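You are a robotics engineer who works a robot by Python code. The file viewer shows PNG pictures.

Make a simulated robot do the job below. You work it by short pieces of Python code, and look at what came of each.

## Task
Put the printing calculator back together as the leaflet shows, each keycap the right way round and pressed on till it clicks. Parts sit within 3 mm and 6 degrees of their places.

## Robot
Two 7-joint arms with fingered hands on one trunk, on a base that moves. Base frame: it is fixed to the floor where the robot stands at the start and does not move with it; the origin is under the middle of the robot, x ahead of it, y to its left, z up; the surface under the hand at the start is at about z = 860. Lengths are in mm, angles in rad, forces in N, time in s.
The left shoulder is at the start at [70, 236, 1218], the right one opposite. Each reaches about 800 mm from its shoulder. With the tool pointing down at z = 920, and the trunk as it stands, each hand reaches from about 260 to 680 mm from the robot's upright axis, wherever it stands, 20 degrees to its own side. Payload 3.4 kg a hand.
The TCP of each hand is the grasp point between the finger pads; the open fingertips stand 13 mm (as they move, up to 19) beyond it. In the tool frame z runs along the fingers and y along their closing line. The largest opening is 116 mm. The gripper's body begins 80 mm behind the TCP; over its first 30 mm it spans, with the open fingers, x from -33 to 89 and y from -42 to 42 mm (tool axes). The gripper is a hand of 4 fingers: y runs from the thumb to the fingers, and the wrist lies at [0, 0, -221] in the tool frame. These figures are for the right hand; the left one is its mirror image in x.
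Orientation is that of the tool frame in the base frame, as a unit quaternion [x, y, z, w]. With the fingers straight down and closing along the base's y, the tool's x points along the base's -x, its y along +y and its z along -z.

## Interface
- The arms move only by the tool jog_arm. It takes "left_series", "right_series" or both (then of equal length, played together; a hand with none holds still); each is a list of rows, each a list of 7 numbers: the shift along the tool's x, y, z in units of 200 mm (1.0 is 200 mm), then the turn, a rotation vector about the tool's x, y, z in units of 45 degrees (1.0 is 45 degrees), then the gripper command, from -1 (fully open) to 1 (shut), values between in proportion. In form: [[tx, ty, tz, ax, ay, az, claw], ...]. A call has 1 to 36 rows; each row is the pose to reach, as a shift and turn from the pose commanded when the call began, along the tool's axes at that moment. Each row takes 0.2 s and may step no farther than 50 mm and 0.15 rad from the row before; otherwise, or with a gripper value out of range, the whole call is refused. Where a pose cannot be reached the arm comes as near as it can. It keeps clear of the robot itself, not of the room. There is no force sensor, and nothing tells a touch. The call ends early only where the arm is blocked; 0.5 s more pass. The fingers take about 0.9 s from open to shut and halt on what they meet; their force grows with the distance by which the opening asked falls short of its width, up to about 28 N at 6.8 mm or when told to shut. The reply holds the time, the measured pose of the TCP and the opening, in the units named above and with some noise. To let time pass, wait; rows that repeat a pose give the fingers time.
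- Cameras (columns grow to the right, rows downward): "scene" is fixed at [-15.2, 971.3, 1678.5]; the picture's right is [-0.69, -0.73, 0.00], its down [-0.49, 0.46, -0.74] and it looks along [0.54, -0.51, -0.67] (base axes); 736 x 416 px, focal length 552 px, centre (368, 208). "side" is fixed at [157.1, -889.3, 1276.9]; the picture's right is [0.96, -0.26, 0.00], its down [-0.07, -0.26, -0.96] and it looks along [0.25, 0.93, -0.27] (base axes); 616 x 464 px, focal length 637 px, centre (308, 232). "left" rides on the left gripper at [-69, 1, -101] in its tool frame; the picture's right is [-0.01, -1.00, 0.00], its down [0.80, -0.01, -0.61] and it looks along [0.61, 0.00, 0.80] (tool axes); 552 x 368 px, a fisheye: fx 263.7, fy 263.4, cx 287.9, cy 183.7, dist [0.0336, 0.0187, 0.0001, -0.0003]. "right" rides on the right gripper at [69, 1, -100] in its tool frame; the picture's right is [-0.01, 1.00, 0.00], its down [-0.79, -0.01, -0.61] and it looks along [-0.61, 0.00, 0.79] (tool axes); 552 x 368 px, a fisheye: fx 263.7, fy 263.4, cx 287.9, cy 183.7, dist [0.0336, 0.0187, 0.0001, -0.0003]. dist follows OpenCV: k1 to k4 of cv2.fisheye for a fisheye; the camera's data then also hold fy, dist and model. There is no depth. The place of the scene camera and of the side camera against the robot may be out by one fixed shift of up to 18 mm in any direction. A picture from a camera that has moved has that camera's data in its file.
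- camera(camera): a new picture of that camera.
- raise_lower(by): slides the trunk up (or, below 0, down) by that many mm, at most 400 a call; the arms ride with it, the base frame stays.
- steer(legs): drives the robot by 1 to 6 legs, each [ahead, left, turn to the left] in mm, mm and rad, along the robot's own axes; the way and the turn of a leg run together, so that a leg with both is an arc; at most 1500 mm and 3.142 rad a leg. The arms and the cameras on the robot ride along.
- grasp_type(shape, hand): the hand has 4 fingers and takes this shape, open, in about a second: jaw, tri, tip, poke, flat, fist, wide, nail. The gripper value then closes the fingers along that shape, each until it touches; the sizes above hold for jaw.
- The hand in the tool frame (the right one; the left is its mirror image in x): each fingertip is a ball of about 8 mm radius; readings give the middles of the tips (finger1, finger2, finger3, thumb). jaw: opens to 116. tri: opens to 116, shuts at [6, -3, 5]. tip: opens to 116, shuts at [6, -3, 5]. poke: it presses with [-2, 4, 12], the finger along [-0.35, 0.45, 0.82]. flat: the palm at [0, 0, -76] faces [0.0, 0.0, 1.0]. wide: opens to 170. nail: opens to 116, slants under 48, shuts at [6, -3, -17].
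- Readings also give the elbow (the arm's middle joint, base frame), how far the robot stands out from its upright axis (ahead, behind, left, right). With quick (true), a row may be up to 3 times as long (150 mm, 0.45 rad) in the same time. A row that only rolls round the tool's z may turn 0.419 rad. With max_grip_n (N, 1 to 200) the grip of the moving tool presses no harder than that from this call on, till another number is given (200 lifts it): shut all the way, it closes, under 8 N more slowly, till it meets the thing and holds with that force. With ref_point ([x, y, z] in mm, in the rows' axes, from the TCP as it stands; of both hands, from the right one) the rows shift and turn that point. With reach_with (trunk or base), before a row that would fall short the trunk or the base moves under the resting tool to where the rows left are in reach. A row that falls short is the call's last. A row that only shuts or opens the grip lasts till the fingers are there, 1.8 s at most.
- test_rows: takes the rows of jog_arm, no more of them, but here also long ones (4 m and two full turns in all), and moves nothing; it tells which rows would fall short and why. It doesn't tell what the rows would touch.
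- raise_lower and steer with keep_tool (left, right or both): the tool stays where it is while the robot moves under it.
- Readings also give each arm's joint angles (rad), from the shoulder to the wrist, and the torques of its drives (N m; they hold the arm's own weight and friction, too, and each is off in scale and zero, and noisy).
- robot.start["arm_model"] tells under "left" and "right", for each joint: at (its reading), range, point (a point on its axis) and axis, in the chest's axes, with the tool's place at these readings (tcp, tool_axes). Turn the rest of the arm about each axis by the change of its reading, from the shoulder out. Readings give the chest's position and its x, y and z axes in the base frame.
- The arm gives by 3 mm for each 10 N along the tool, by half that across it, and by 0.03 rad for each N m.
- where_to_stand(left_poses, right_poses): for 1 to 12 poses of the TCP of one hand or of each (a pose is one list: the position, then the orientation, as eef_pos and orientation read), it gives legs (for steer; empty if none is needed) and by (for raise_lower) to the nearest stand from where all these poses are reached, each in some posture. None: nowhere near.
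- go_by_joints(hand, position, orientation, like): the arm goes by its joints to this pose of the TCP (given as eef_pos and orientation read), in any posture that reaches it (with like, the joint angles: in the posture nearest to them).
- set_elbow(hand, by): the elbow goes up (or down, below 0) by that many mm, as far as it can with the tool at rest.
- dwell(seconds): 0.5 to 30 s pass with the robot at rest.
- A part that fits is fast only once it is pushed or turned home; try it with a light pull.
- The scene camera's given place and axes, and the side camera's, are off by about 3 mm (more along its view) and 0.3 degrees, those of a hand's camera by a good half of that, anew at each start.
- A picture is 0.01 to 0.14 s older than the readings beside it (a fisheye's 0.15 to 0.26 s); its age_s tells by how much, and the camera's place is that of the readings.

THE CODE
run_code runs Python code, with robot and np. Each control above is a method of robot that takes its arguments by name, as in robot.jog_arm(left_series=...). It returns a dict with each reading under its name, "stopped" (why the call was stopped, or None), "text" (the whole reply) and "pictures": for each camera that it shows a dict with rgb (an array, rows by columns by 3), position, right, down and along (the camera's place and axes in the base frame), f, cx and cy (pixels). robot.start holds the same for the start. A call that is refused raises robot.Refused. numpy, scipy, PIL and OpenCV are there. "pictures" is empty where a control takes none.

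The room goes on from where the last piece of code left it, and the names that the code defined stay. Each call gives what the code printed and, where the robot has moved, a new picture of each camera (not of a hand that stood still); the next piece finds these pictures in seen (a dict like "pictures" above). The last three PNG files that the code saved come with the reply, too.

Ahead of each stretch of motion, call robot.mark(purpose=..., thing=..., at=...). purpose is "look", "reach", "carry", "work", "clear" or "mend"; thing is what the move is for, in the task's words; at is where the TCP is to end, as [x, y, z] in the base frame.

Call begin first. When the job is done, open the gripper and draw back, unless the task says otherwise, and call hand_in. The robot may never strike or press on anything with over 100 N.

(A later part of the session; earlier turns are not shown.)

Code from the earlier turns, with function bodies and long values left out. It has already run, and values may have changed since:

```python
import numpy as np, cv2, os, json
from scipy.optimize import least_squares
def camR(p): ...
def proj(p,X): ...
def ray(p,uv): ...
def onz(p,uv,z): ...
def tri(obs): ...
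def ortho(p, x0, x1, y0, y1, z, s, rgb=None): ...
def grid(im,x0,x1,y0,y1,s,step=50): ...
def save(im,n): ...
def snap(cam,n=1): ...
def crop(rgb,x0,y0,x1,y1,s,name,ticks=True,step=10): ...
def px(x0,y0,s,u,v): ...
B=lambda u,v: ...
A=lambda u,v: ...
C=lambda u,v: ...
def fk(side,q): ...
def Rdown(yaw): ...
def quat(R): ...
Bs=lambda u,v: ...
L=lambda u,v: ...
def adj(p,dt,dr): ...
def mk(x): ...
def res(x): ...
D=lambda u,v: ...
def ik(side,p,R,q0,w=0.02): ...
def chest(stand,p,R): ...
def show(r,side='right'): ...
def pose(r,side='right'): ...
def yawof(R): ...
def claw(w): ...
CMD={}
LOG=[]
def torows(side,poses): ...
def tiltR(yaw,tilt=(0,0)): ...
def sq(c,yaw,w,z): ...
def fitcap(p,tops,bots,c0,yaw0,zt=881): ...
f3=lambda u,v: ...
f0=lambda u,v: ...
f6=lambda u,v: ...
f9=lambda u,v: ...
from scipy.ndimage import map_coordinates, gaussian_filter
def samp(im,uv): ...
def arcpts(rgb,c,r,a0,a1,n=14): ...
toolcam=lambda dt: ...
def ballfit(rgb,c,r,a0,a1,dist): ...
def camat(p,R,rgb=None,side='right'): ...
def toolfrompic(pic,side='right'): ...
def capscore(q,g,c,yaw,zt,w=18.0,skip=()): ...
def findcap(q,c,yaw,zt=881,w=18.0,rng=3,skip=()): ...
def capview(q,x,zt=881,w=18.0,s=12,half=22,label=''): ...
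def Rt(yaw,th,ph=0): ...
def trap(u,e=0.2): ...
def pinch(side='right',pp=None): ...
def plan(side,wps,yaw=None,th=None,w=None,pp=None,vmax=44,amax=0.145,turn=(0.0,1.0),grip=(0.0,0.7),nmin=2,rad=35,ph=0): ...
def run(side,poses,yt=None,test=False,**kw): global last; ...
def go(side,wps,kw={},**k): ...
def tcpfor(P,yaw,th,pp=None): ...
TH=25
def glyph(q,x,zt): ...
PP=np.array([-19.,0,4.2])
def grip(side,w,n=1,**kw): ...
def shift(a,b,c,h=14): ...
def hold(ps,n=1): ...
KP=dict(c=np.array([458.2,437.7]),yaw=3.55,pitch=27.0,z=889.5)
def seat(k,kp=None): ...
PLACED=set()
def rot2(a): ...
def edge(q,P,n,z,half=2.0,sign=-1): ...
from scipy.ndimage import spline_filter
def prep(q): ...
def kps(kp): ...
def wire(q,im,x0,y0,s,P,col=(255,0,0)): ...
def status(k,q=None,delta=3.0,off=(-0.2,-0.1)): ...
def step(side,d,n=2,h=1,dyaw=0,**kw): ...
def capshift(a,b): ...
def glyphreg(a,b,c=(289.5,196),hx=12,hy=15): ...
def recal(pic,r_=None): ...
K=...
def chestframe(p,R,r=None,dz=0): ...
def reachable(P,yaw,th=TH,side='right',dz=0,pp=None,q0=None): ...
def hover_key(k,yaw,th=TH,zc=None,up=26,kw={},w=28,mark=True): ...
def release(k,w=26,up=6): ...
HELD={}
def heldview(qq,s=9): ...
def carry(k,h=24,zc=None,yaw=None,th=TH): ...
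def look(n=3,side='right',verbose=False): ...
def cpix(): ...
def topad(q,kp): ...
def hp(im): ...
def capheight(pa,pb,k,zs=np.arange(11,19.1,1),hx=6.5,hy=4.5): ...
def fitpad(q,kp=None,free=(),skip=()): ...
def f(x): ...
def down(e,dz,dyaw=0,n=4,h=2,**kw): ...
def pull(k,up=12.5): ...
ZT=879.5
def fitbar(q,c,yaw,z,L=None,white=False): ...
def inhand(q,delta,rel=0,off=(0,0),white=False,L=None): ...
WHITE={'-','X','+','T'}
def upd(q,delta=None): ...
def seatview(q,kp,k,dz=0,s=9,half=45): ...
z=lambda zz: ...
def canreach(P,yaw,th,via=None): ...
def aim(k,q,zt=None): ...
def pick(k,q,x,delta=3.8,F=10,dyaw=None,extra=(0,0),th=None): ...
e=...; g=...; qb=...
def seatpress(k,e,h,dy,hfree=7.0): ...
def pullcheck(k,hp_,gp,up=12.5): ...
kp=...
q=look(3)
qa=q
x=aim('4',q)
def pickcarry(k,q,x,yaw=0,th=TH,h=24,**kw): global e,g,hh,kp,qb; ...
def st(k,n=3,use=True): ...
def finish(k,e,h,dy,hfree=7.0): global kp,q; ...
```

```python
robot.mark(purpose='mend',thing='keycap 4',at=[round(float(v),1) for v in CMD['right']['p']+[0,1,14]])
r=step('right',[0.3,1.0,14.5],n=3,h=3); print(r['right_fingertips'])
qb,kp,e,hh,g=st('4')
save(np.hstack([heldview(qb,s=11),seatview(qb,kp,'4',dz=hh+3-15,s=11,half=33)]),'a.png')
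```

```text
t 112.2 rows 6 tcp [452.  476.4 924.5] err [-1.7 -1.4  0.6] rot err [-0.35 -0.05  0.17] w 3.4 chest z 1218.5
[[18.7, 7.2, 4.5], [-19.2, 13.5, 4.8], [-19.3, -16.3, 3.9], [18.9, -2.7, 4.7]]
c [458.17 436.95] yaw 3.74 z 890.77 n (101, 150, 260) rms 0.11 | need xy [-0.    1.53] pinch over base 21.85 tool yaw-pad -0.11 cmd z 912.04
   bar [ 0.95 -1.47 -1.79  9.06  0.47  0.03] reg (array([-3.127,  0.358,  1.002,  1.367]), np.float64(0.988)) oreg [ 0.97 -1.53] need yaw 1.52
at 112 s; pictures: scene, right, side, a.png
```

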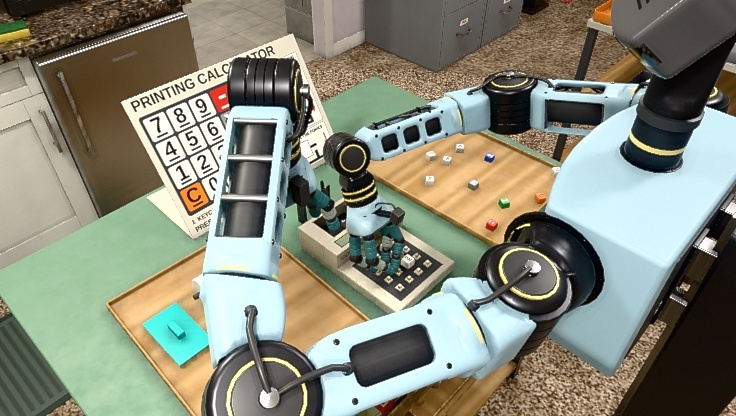

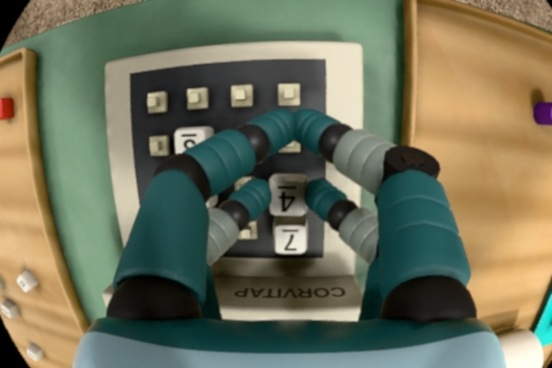

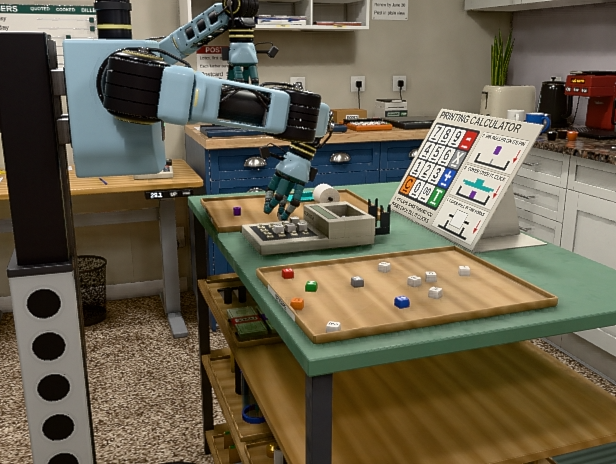

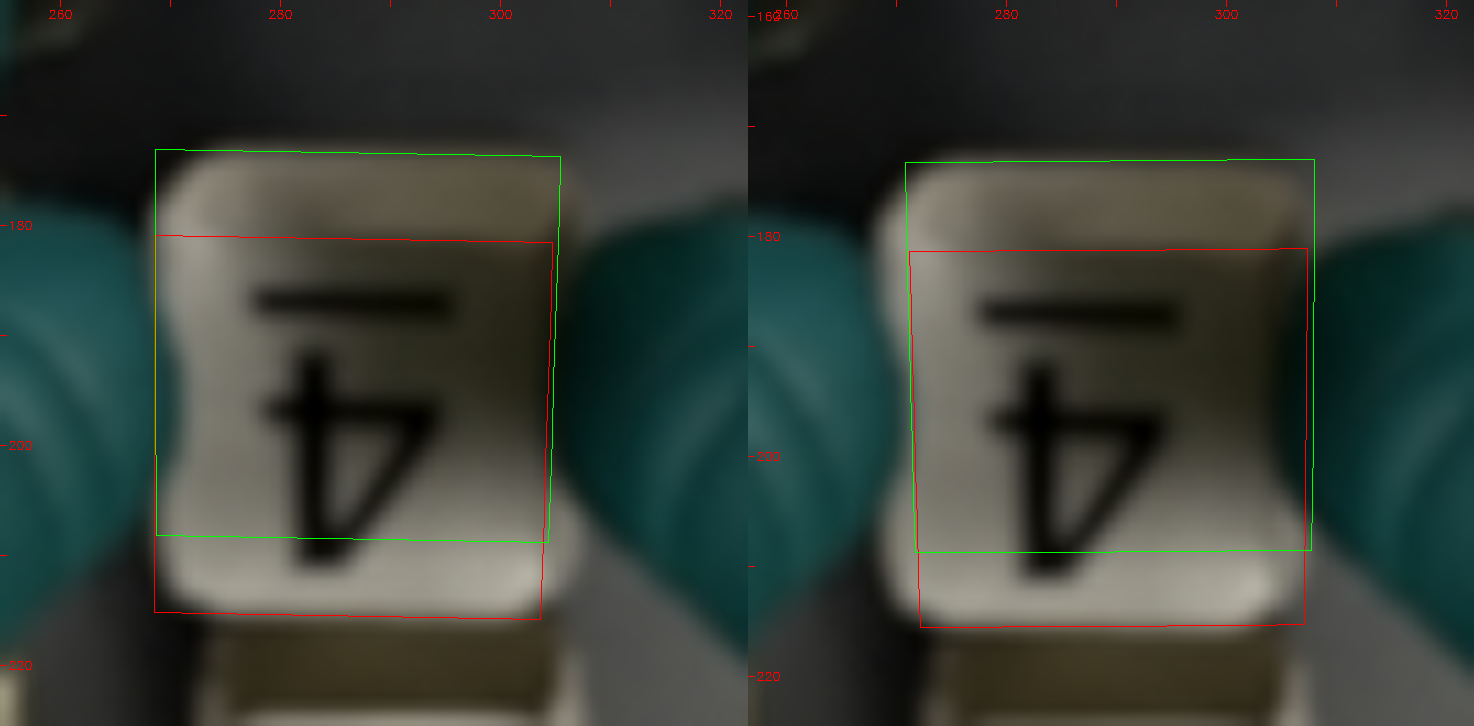

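```python
r=down([0.0,0.3],-2.5,dyaw=1.3,n=2,h=2)
qb,kp,e,hh,g=st('4'); v1=seatview(qb,kp,'4',dz=hh+3-15,s=11,half=33)
save(v1,'a.png')
```

```text
t 113.1 rows 4 tcp [453.1 477.1 923.1] err [-0.6 -0.6  1.7] rot err [-0.1  -0.16 -0.01] w 3.4 chest z 1218.5
c [459.3  437.58] yaw 3.81 z 890.90 n (98, 151, 260) rms 0.12 | need xy [0.57 1.82] pinch over base 19.57 tool yaw-pad 1.06 cmd z 909.54
   bar [ 0.94 -1.45 -2.43  9.14  0.55  0.05] reg (array([-3.139,  0.353,  1.002,  1.335]), np.float64(0.987)) oreg [ 0.96 -1.54] need yaw 0.59
at 113 s; pictures: scene, side, a.png
```

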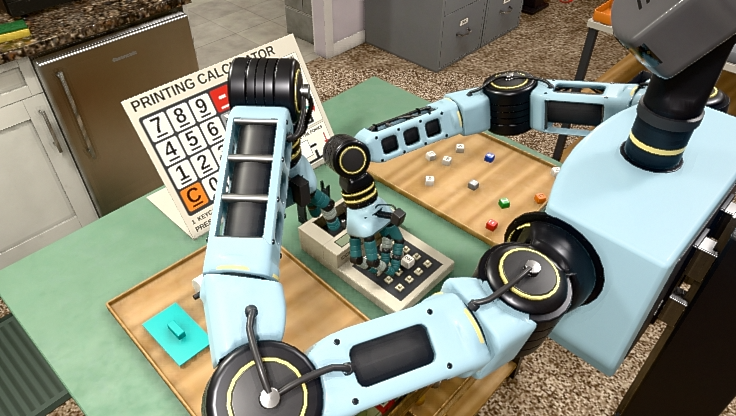

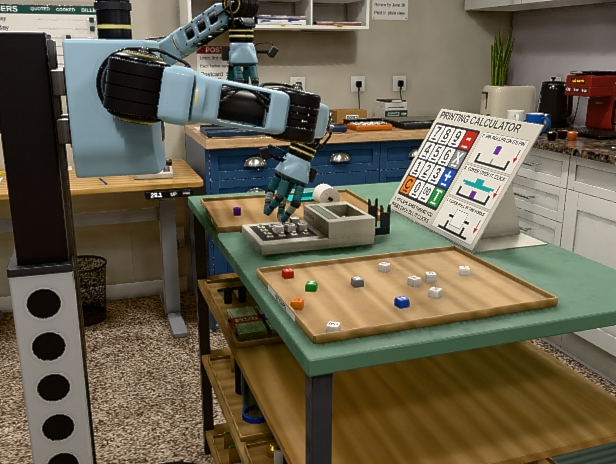

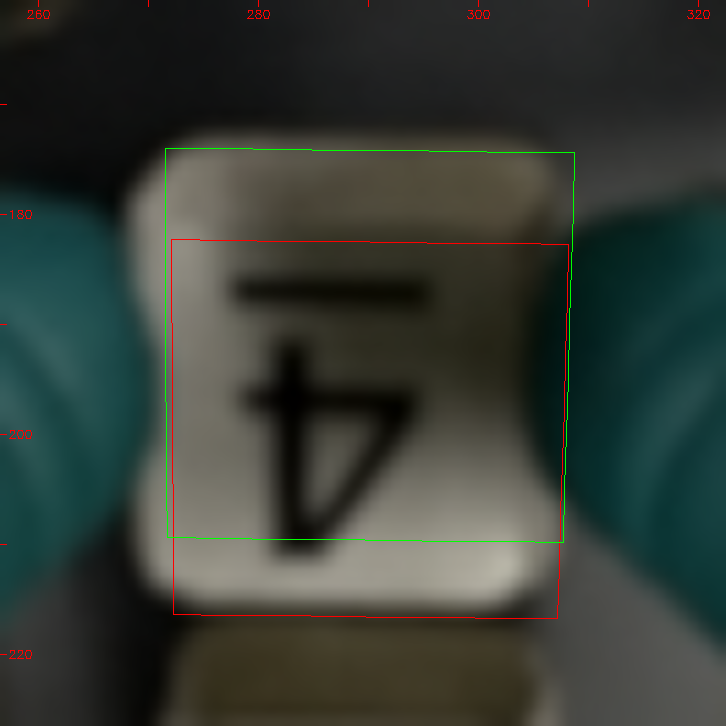

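```python
def insert(e,dz,dyaw=0,h=2):
    p0=pinch(); c=CMD['right']; E=np.r_[e,0]; y1=c['yaw']+dyaw; R=Rt(y1,c['th'])
    ps=[(p0+E+[0,0,z]-R@PP,R,c['c']) for z in(-0.3,dz*0.3,dz*0.65,dz)]
    return run('right',hold(ps,h),(y1,c['th']))
r=insert([0.55,0.7],-5.5,dyaw=0.3); print(r['right_joint torques'])
qb,kp,e,hh,g=st('4'); save(seatview(qb,kp,'4',dz=hh+3-15,s=11,half=33),'a.png')
```

```text
t 114.4 rows 6 tcp [453.3 477.4 916.6] err [-1.  -0.9  0.7] rot err [-0.11 -0.13  0.17] w 3.4 chest z 1218.5
[14.44, -1.11, 4.47, 2.14, 0.51, 0.16, 0.13]
c [458.01 438.11] yaw 3.73 z 890.09 n (104, 155, 270) rms 0.10 | need xy [-0.28  1.48] pinch over base 14.25 tool yaw-pad 1.56 cmd z 904.04
   bar [ 0.95 -1.47 -2.87  9.16  0.6   0.05] reg (array([-3.128,  0.344,  1.003,  1.319]), np.float64(0.987)) oreg [ 0.96 -1.53] need yaw 0.26
at 114 s; pictures: scene, right, side, a.png
```

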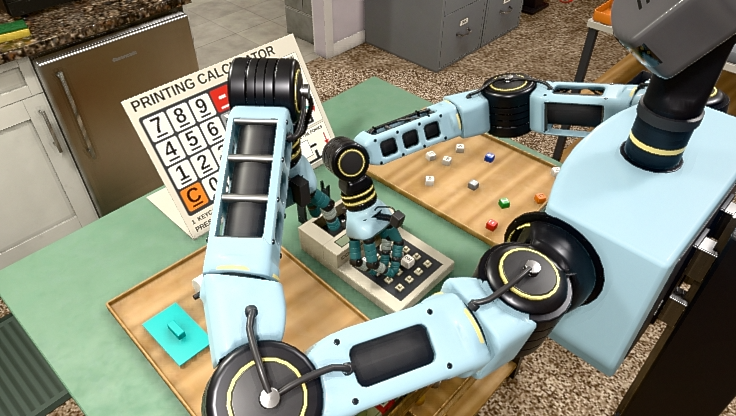

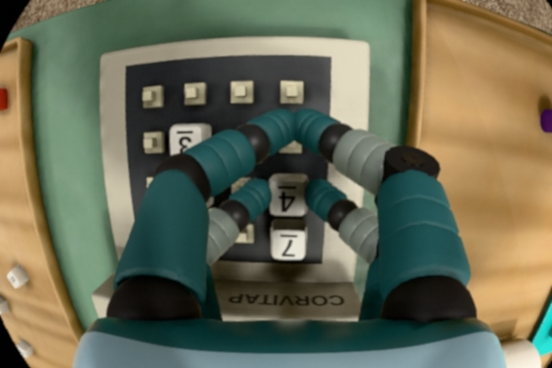

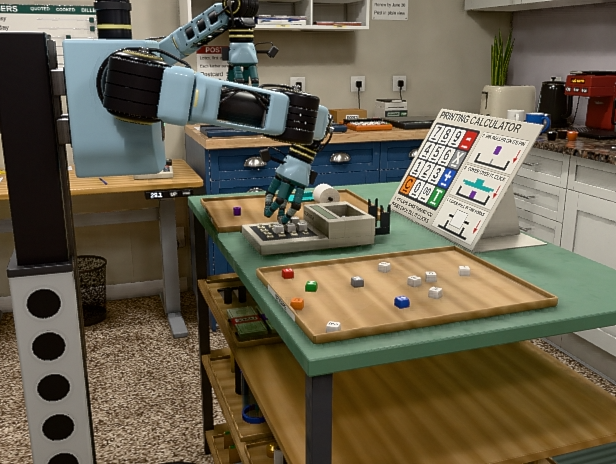

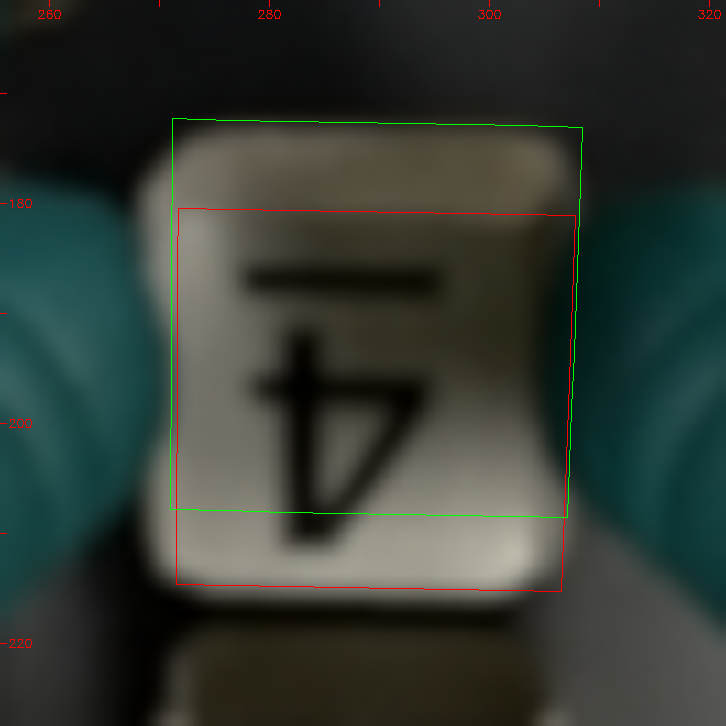

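```python
def press(k,e,h,hfree=7.0):
    global q,kp
    robot.mark(purpose='work',thing='keycap '+k,at=[round(float(v),1) for v in CMD['right']['p']+[e[0],e[1],hfree-h]])
    p0=pinch(); c=CMD['right']; E=np.r_[e,0]; D=h-hfree; R=c['R']
    ps=[(p0+E*min(1,f*1.5)-[0,0,D*f]-R@PP,R,c['c']) for f in(.4,.75,1,1)]
    r=run('right',ps); print('   torques',r['right_joint torques'])
    qp,kp,e2,hp_,gp=st(k,use=False); v0=heldview(qp)
    if hp_<hfree+3.3:
        q,kp,rise=pullcheck(k,hp_,gp); save(np.hstack([v0,seatview(q,kp,k,half=33)]),'a.png')
    else: print('STOOD HIGH'); save(v0,'a.png')
press('4',[-0.1,0.8],hh,hfree=6.8)
```

```text
t 115.3 rows 4 tcp [454.4 478.5 911.5] err [ 0.2 -0.6  3.1] rot err [-0.14 -0.02  0.05] w 3.4 chest z 1217.3
   torques [13.43, -1.73, 4.15, 2.05, 0.21, 0.72, 0.04]
c [459.37 438.  ] yaw 3.66 z 890.89 n (108, 153, 267) rms 0.11 | need xy [-0.5   0.74] pinch over base 7.69 tool yaw-pad 1.57 cmd z 896.59
   bar [ 0.93 -1.47 -1.98  8.99  0.46  0.02] reg (array([-3.089,  0.418,  1.005,  1.488]), np.float64(0.987)) oreg [ 1.   -1.51] need yaw 0.25
t 116.8 rows 5 tcp [453.8 478.4 921.4] err [-0.4 -0.7  0.5] rot err [-0.14 -0.02  0.05] w 2.0 chest z 1216.6
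    [[-19.2, 13.5, 4.8], [-19.7, -15.9, 4.2]] 14.75
   pull: hand rose 11.1, cap rose 4.3 (3 to 4 = key travel), fit 0.98; bar vs seat [-0.01  0.1   3.04  8.81  0.6   0.03]
at 117 s; pictures: scene, right, side, a.png
```

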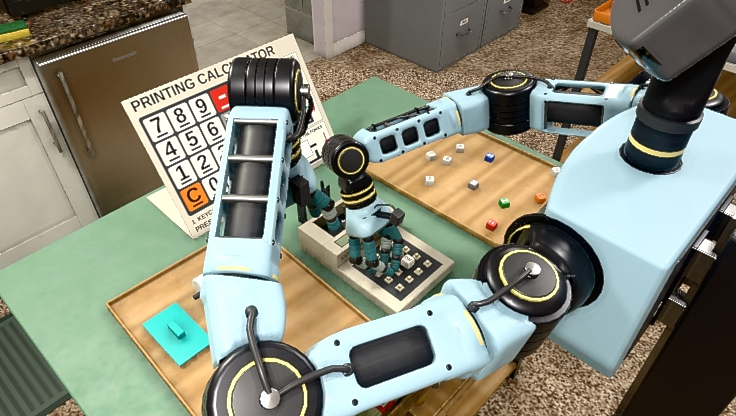

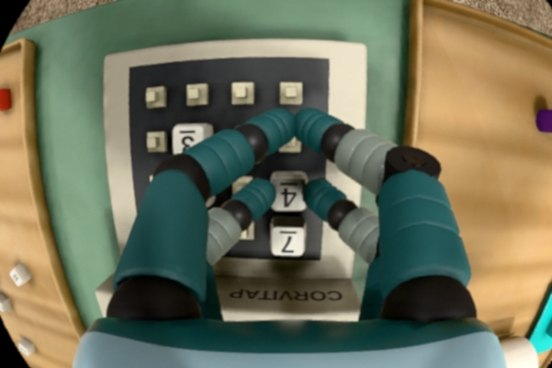

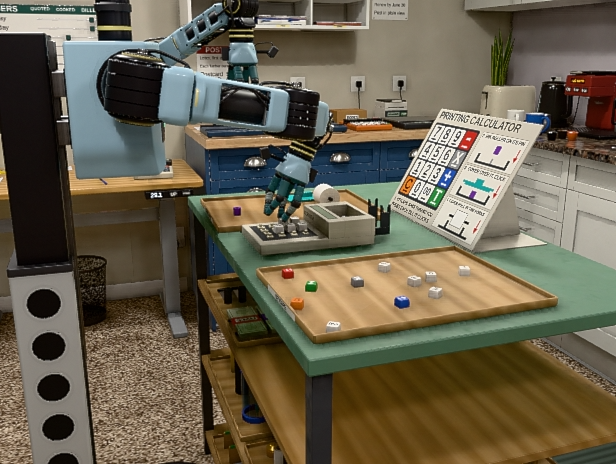

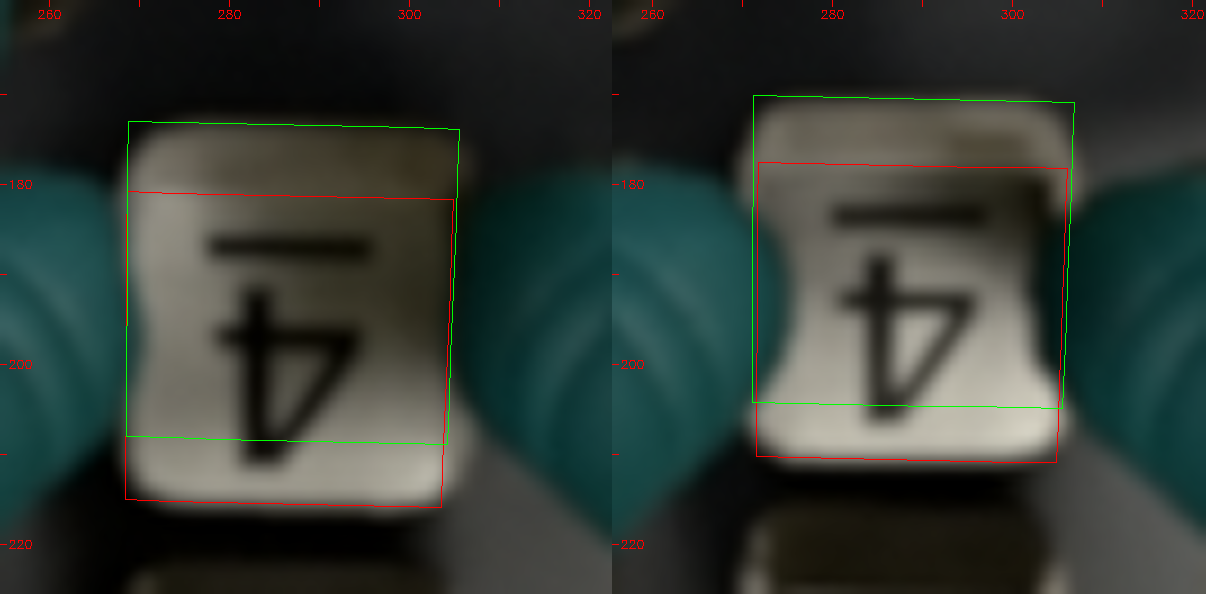

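```python
PLACED.add('4')
print(reachable([392,50,877],-33))
r=hover_key('C',-33,kw=dict(max_grip_n=10),w=26,up=18,zc=945)
q=look(3); qa=q; x=aim('C',q)
b_=(x[0]-40,x[0]+40,x[1]-40,x[1]+40)
save(np.hstack([capview(q,x,zt=ZT,s=9,half=40,w=17.7),grid(ortho(q,*b_,873.5,9),*b_,9,step=10)]),'a.png')
```

```text
(array([ 1.31,  1.53, -1.73,  2.07,  1.77, -1.39, -0.47]), np.float64(0.0), 346)
t 121.2 rows 17 tcp [373.9  59.8 910.2] err [-2.1 -0.6  0.9] rot err [-0.1  -0.17  0.06] w 26.5 chest z 1216.6
C edges [391.53  53.11  63.21] bar [389.12  55.    69.04  10.53   0.52   0.78] pinch [388.1   51.42 898.57] tool yaw -32.86
at 121 s; pictures: scene, right, side, a.png
```

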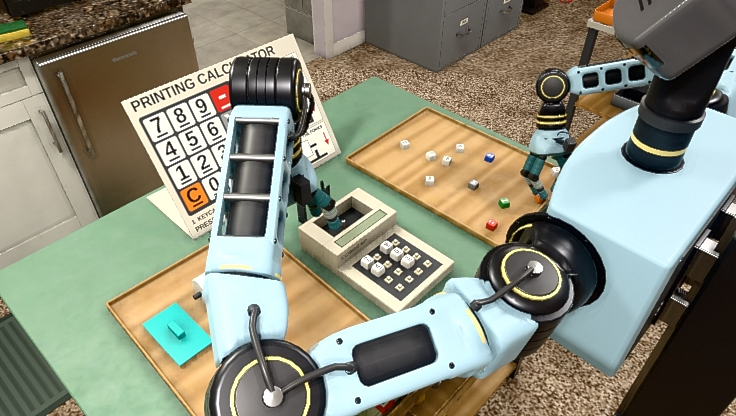

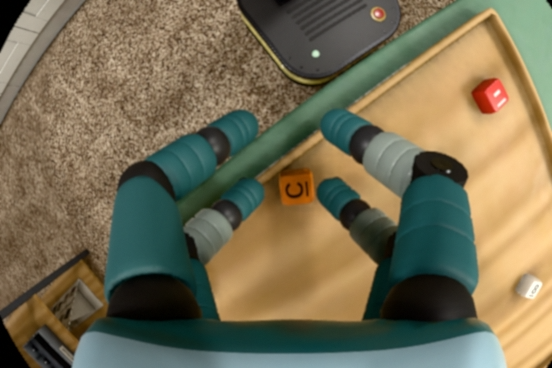

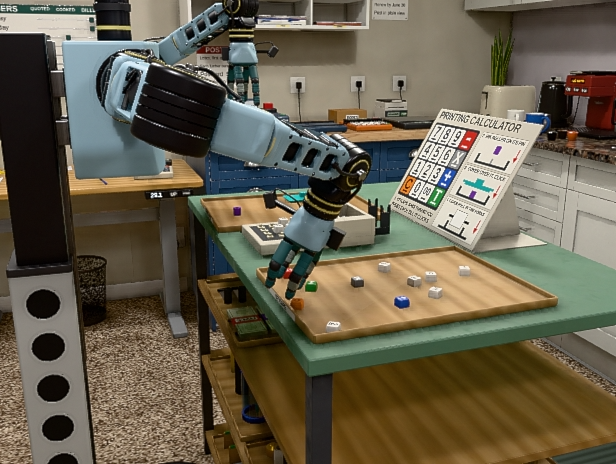

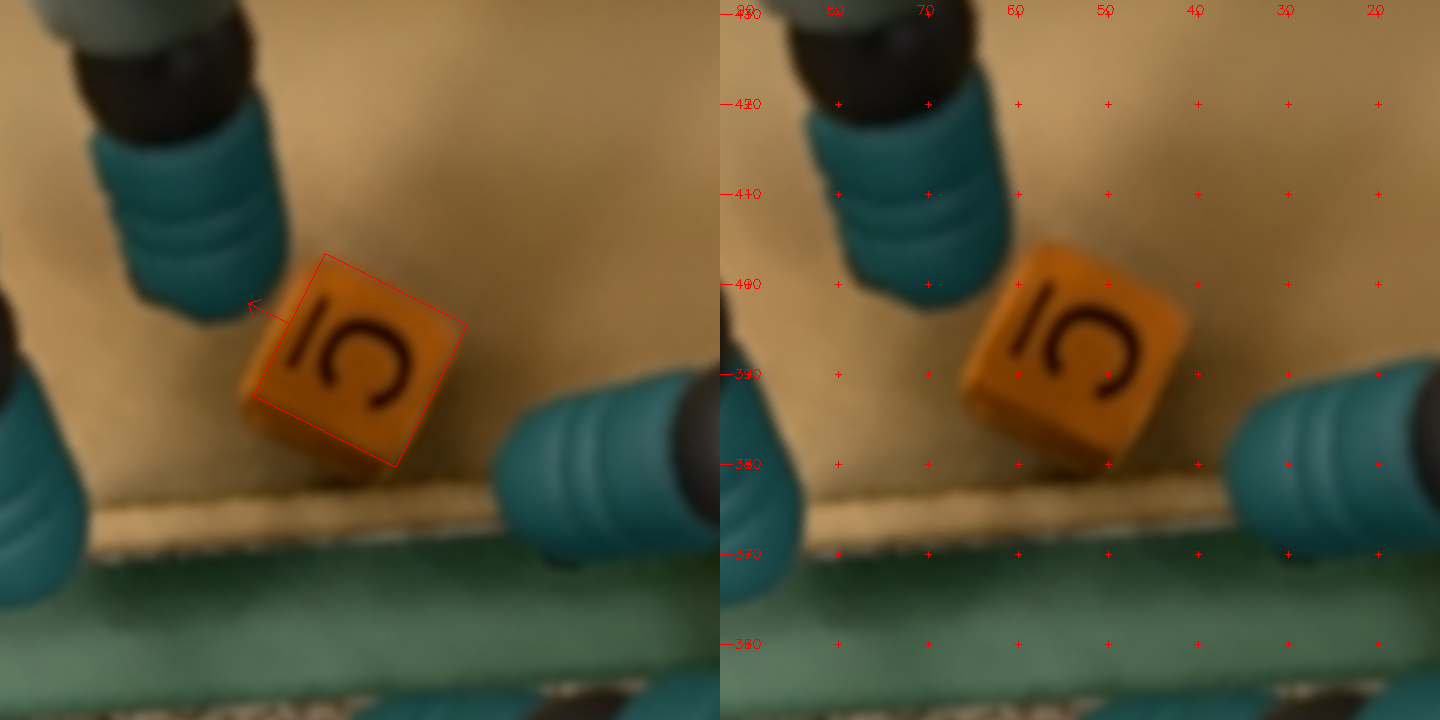

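```python
K['C']=(391.5,53.1,-116.8); x=aim('C',qa)
print(reachable([*seat('C'),900],93.7,14), canreach([*seat('C'),900],93.7,14,[[400,300,945],[*seat('C'),945]]))
def pick(k,q,x,delta=3.8,F=10,dyaw=None,extra=(0,0),th=None,w=None):
    c=CMD['right']; pm=q['tcp']+q['R']@PP; off=pinch()-pm
    T=np.array([x[0]+extra[0],x[1]+extra[1],ZT-delta])+off
    if dyaw is None: dyaw=(x[2]-yawof(q['R'])+45)%90-45
    ps,yt=plan('right',[T+[0,0,13],T],nmin=4,rad=10,yaw=c['yaw']+dyaw,th=th,turn=(0,.6),w=w,grip=(0,.1))
    ps=hold(ps,1); ps.append((ps[-1][0],ps[-1][1],1.0))
    t=run('right',ps,yt,test=True); assert 'every row is in reach' in t,t
    r=run('right',ps,yt,max_grip_n=F); print(r['right_fingertips'])
    qq=look(3); pm=qq['tcp']+qq['R']@PP; ty=yawof(qq['R']); de=ZT-pm[2]
    x2=findcap(qq,x[:2],x[2],zt=ZT,w=17.7,rng=2); b=fitbar(qq,x2[:2],x[2],ZT,white=k in WHITE)
    HELD.clear(); HELD.update(k=k,q=qq,off=(b[:2]-pm[:2])@rot2(ty),rel=(b[2]-ty+180)%360-180,delta=de,x=b[:3],zt=ZT,th=CMD['right']['th'])
    print('held',k,'pinch',pm.round(2),'delta %.1f'%de,'off',HELD['off'].round(2),'rel yaw',round(HELD['rel'],2),'bar',b[3:].round(2),'edges-bar',(x2-b[:3]).round(2))
    HELD['ok']=b[5]<0.1 and abs(r['right_fingertips'][1][1]-r['right_fingertips'][2][1]-30.5)<3.5 and np.abs(HELD['off']+np.array(extra)@rot2(ty)).max()<4.5
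    return qq
def glyphreg(a,b,c=(289.5,196),hx=12,hy=15):
    if abs(abs(HELD.get('rel',0))-90)<30: hx,hy=12,8.5
    def norm(im):
        g=np.log(im.astype(np.float32).mean(2)+6); return g-gaussian_filter(g,2.5)
    A_,B_=norm(a['rgb']),norm(b['rgb']); ys,xs=np.mgrid[-hy:hy+.1:.5,-hx:hx+.1:.5]; P=np.c_[xs.ravel(),ys.ravel()]
    va=map_coordinates(A_,[P[:,1]+c[1],P[:,0]+c[0]],order=3); va-=va.mean(); Bc=spline_filter(B_)
    def f(x):
        Q=x[2]*P@rot2(x[3]).T+c+x[:2]; vb=map_coordinates(Bc,[Q[:,1],Q[:,0]],order=3,prefilter=False); vb-=vb.mean()
        return va/np.linalg.norm(va)-vb/np.linalg.norm(vb)
    ci=(int(round(c[0])),int(round(c[1]))); s0=shift(A_[...,None],B_[...,None],ci,h=9)
    o=least_squares(f,[*s0,1,0],x_scale=[1,1,.05,3]); return o.x.round(3),round(1-o.cost,3)
```

```text
C edges [ 391.53   53.11 -116.81] bar [ 3.9190e+02  5.3730e+01 -1.1744e+02  8.9000e+00  5.7000e-01  2.0000e-02] pinch [388.1   51.42 898.57] tool yaw -32.86
(array([ 1.41, -0.14, -1.72,  1.48,  1.44, -1.67, -1.52]), np.float64(0.0), 465) every row is in reach
at 121 s; pictures: scene, side
```

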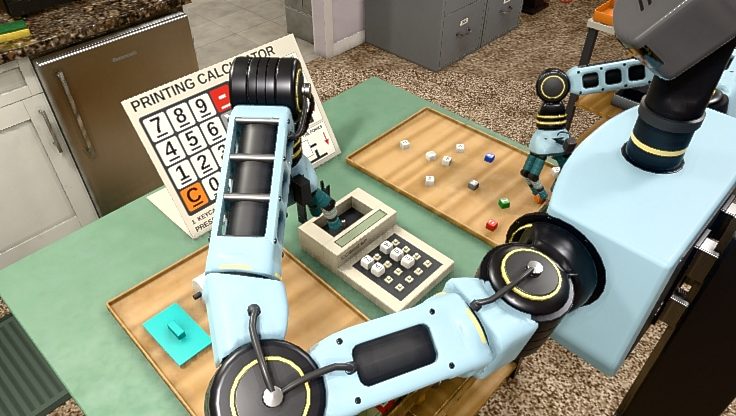

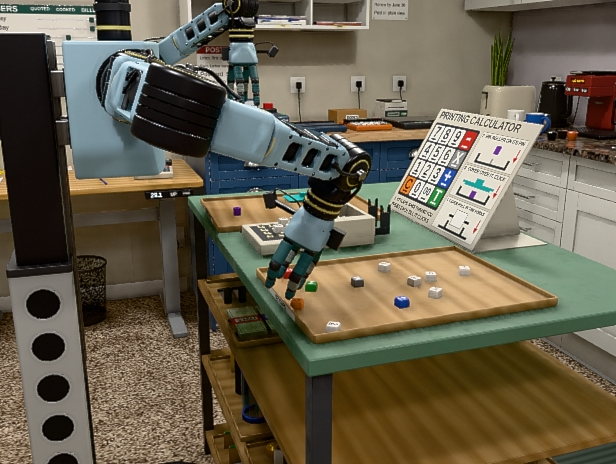

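```python
def carry(k,h=23,zc=None,yaw=None,th=TH,via=None):
    c=CMD['right']; p0=pinch(); y=KP['yaw']-HELD['rel']
    y=y+360*round(((0 if yaw is None else yaw)-y)/360)
    s=seat(k)-rot2(y)@HELD['off']; T=np.array([*s,889.8+h]); d=T[:2]-p0[:2]; u=d/np.linalg.norm(d)
    zc=zc or (953 if max(p0[0],T[0])>520 else 940)
    robot.mark(purpose='carry',thing='keycap '+k,at=tcpfor([*s,902],y,th))
    ps,yt=plan('right',[[p0[0],p0[1],zc-8]]+(via or [])+[[*(T[:2]-u*4),zc+4],T+[0,0,9]],yaw=y,th=th,turn=(0.1,0.9),rad=28)
    p,R,cl=ps[-1]; ps+=[(p-[0,0,z],R,cl) for z in(4.5,7.5,9,9,9)]
    t=run('right',ps,yt,test=True)
    if 'every row is in reach' not in t: print('NOT MOVED:',t); return None
    return run('right',ps,yt)
def approach(k,e,h,dy,to=19.6):
    global qb,kp,hh,g
    robot.mark(purpose='carry',thing='keycap '+k,at=[round(float(v),1) for v in CMD['right']['p']+[e[0],e[1],to-h]])
    p0=pinch(); c=CMD['right']; E=np.r_[e,0]; y1=c['yaw']+dy; R=Rt(y1,c['th']); D=h-to
    ps=[(p0+E*a-[0,0,D*b]-R@PP,R,c['c']) for a,b in((.8,.35),(1,.7),(1,1),(1,1),(1,1))]
    run('right',ps,(y1,c['th']))
    qb,kp,e2,hh,g=st(k); return e2
ex=rot2(-27)@[4.2,0.6]
ok=pickcarry('C',qa,x,yaw=94,th=14,h=23.5,delta=2.8,extra=ex,w=23.3) if False else None
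qq=pick('C',qa,x,delta=2.8,extra=ex,w=23.3,th=14); HELD['dpick']=HELD['delta']; save(heldview(qq),'a.png')
```

```text
t 123.9 rows 6 tcp [379.2  60.9 886.1] err [-2.1 -0.   1.8] rot err [ 0.05  0.06 -0.03] w 4.5 chest z 1216.6
[[19.2, 7.2, 4.0], [-19.4, 16.4, 4.2], [-18.8, -15.8, 4.1], [19.4, -3.6, 4.0]]
held C pinch [395.23  52.92 876.72] delta 2.8 off [-3.39  0.22] rel yaw -89.44 bar [8.84 0.51 0.02] edges-bar [-0.2   0.43 -0.97]
at 124 s; pictures: scene, right, side, a.png
```

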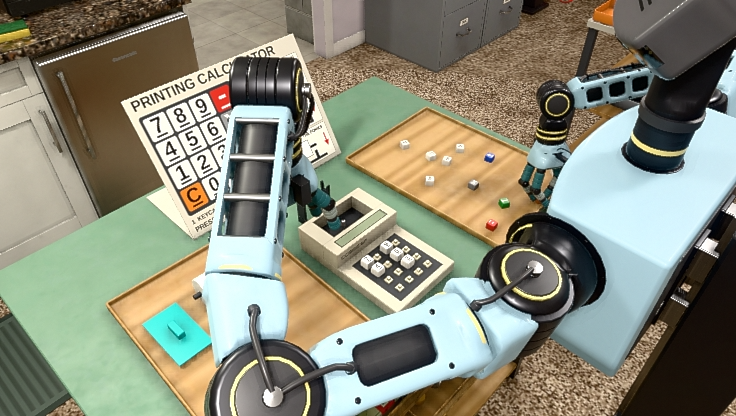

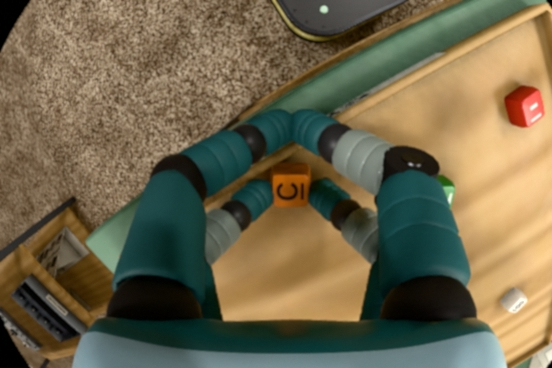

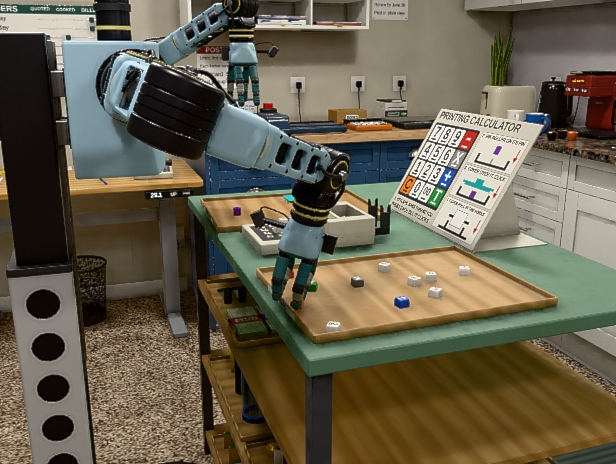

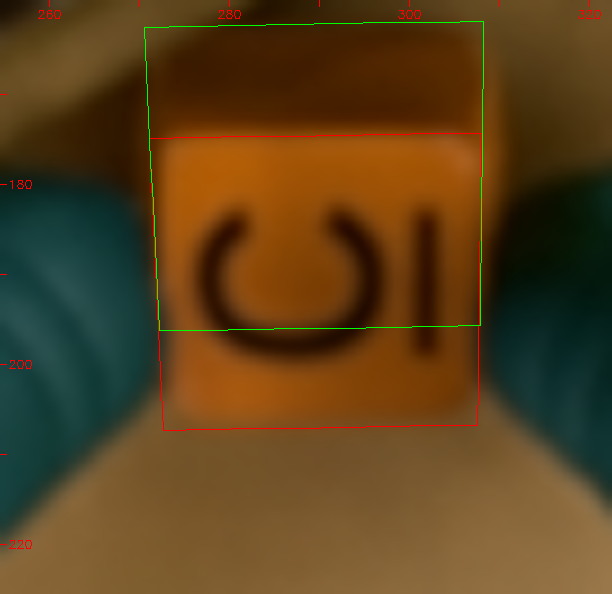

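```python
r=carry('C',h=23.5,yaw=94,th=14); print(r['right_fingertips'],r['right_joint angles'])
qb,kp,e,hh,g=st('C')
save(np.hstack([heldview(qb,s=11),seatview(qb,kp,'C',dz=hh+HELD['delta']-15,s=11,half=33)]),'a.png')
```

```text
t 129.9 rows 26 tcp [416.  461.9 923.3] err [-0.5  0.8  1.3] rot err [-0.22 -0.19  0.02] w 5.0 chest z 1216.9
[[19.2, 7.2, 4.0], [-19.4, 16.4, 4.2], [-18.3, -13.4, 3.9], [18.8, -3.8, 2.7]] [1.433, -0.138, -1.7, 1.501, 1.457, -1.698, -1.487]
c [459.16 436.18] yaw 3.67 z 890.92 n (142, 85, 229) rms 0.14 | need xy [ 1.24 -1.06] pinch over base 22.91 tool yaw-pad 89.43 cmd z 913.30
   bar [-3.800e+00  4.200e-01 -8.952e+01  8.750e+00  4.300e-01  5.000e-02] reg (array([ 0.643, -0.583,  0.995, -0.216]), np.float64(0.987)) oreg [-3.71  0.54] need yaw -0.09
at 130 s; pictures: scene, right, side, a.png
```

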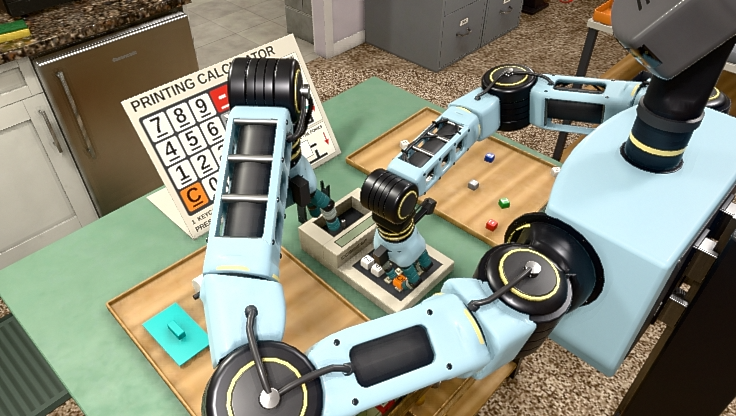

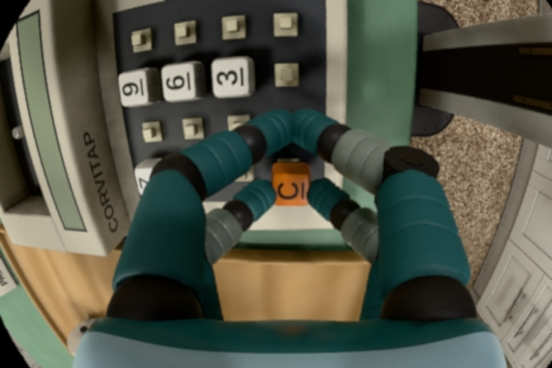

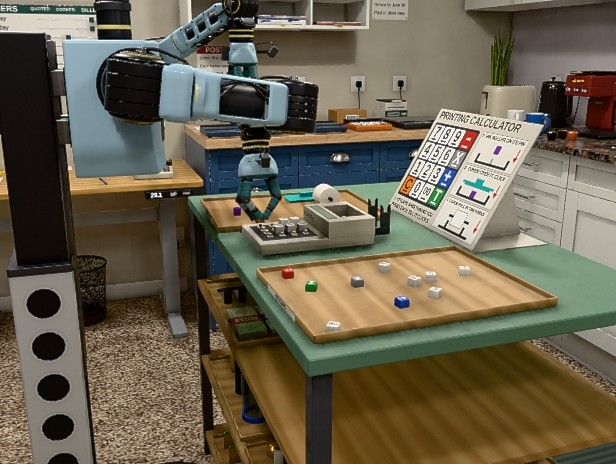

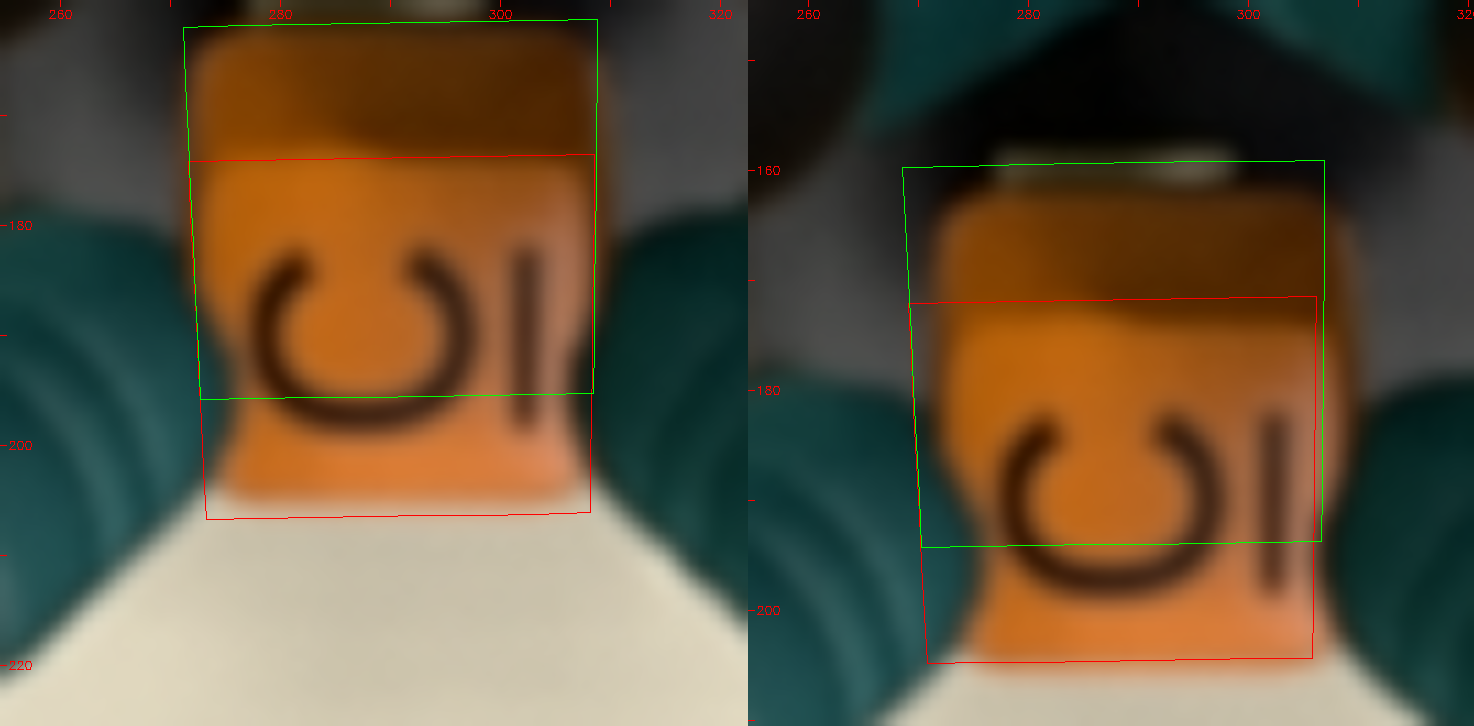

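```python
HELD['off0']=HELD['off'].copy(); HELD['delta']=2.1; HELD['adj']=np.array([0.3,0])
_st=st
def st(k,n=3,use=True):
    q=look(n); b=upd(q); g=glyphreg(HELD['q'],q,c=cpix(),hx=9,hy=13)
    HELD.setdefault('rel0',HELD['rel'])
    q0=HELD['q']; pm0=q0['tcp']+q0['R']@PP; X=onz(q0,np.array(cpix())+g[0][:2],pm0[2]+HELD['delta'])[0]; oreg=(X[:2]-pm0[:2])@rot2(yawof(q0['R']))
    if use:
        HELD['off']=0.7*oreg+0.3*b[:2] if b[5]<0.08 else oreg
        HELD['rel']=0.6*(HELD['rel0']-g[0][3])+0.4*b[2] if b[5]<0.08 else HELD['rel0']-g[0][3]
    q,kp,e,h=status(k,q,off=HELD['off']); dy=(kp['yaw']-yawof(q['R'])-HELD['rel']+180)%360-180
    print('   bar',b.round(2).tolist(),'reg',g,'oreg',oreg.round(2),'need yaw %.2f'%dy); HELD['dy']=dy
    return q,kp,e,h,g[0]
np.set_printoptions(suppress=True)
e=approach('C',[1.2,-1.35],hh,0,to=20.2)
save(np.hstack([heldview(qb,s=11),seatview(qb,kp,'C',dz=hh+HELD['delta']-15,s=11,half=33)]),'a.png')
```

```text
t 130.9 rows 5 tcp [417.2 459.2 918.3] err [-0.5 -0.6 -1. ] rot err [-0.22 -0.04 -0.08] w 5.0 chest z 1216.9
c [459.46 437.19] yaw 3.63 z 890.08 n (132, 87, 219) rms 0.14 | need xy [0.09 1.88] pinch over base 19.62 tool yaw-pad 89.41 cmd z 910.59
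   bar [-3.5, 0.46, -89.5, 8.81, 0.43, 0.05] reg (array([ 0.639, -0.594,  0.995, -0.193]), np.float64(0.987)) oreg [-3.39  0.54] need yaw -0.07
at 131 s; pictures: scene, right, side, a.png
```

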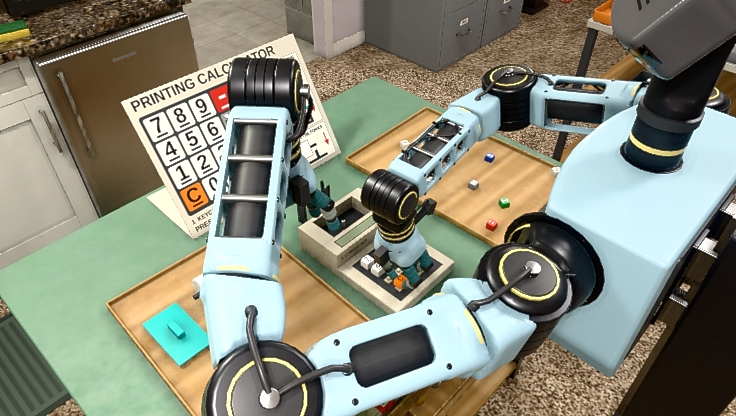

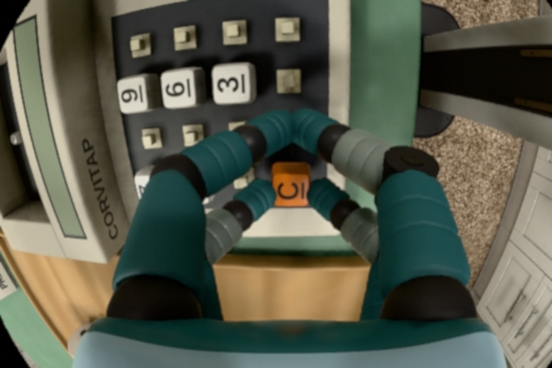

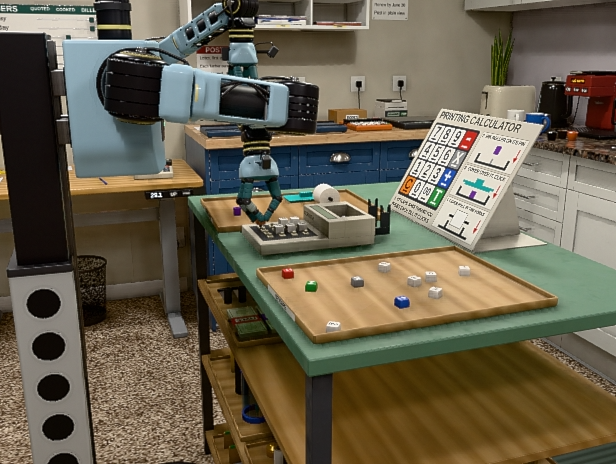

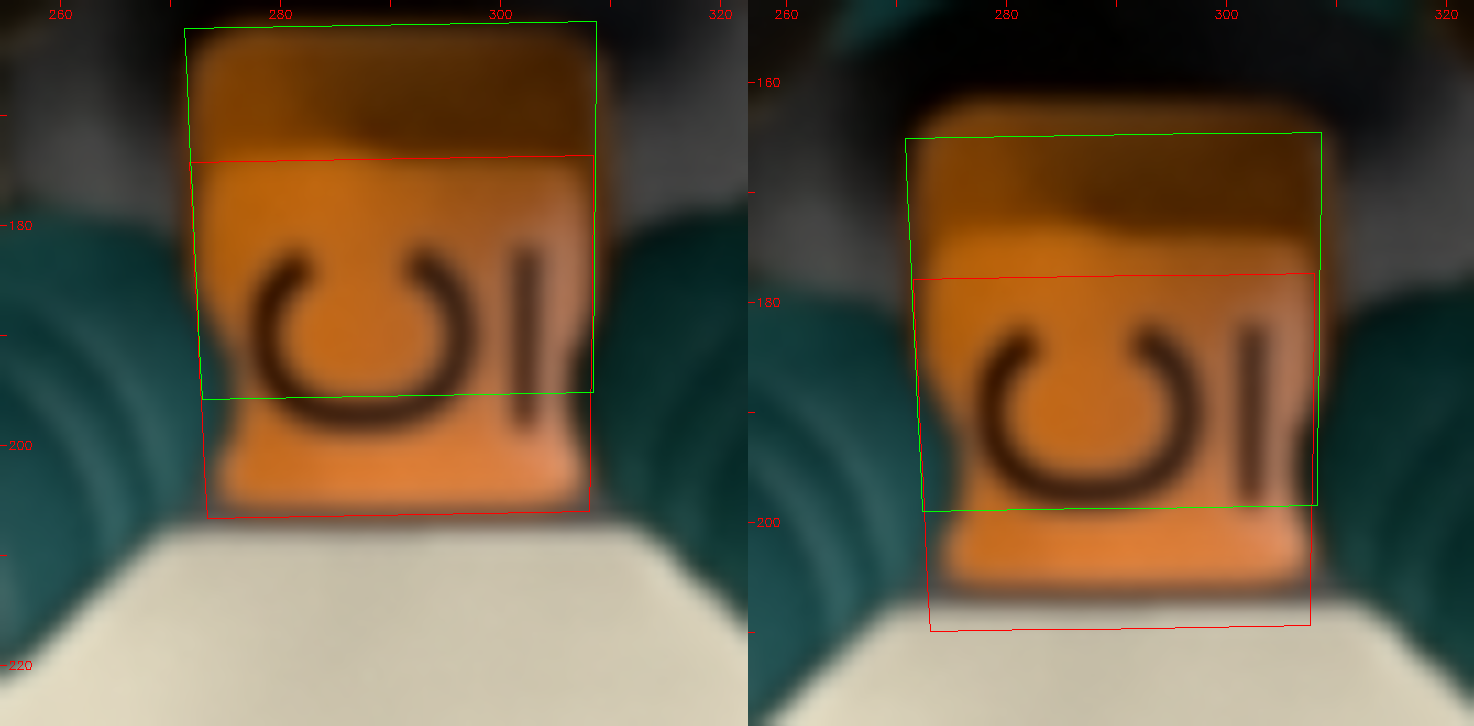

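```python
r=step('right',[e[0],e[1],0.2],n=1,h=3)
qb,kp,e,hh,g=st('C')
print([ (l['time_s'],l['chest position'],l['robot x, y, heading']) for l in LOG[-6:]])
print([ l['right_joint angles'] for l in LOG[-3:]])
```

```text
t 131.8 rows 4 tcp [416.7 460.7 920. ] err [-1.1 -1.   0.5] rot err [-0.14 -0.1   0.09] w 5.0 chest z 1216.9
c [459.54 437.77] yaw 3.70 z 890.57 n (135, 89, 224) rms 0.15 | need xy [0.64 0.58] pinch over base 20.03 tool yaw-pad 89.44 cmd z 910.79
   bar [-3.5, 0.46, -89.54, 8.8, 0.43, 0.05] reg (array([ 0.642, -0.594,  0.995, -0.234]), np.float64(0.987)) oreg [-3.39  0.54] need yaw -0.10
[(116.8, [83.0, 366.8, 1216.6], [77.0, 362.7, 0.05]), (121.2, [82.5, 364.8, 1216.6], [77.0, 362.7, 0.05]), (123.9, [82.4, 364.8, 1216.6], [77.0, 362.7, 0.05]), (129.9, [82.7, 366.9, 1216.9], [77.0, 362.7, 0.05]), (130.9, [82.8, 366.9, 1216.9], [77.0, 362.7, 0.05]), (131.8, [82.8, 366.8, 1216.9], [77.0, 362.7, 0.05])]
[[1.433, -0.138, -1.7, 1.501, 1.457, -1.698, -1.487], [1.429, -0.129, -1.705, 1.506, 1.452, -1.693, -1.491], [1.429, -0.136, -1.703, 1.501, 1.454, -1.695, -1.491]]
at 132 s; pictures: scene, side
```

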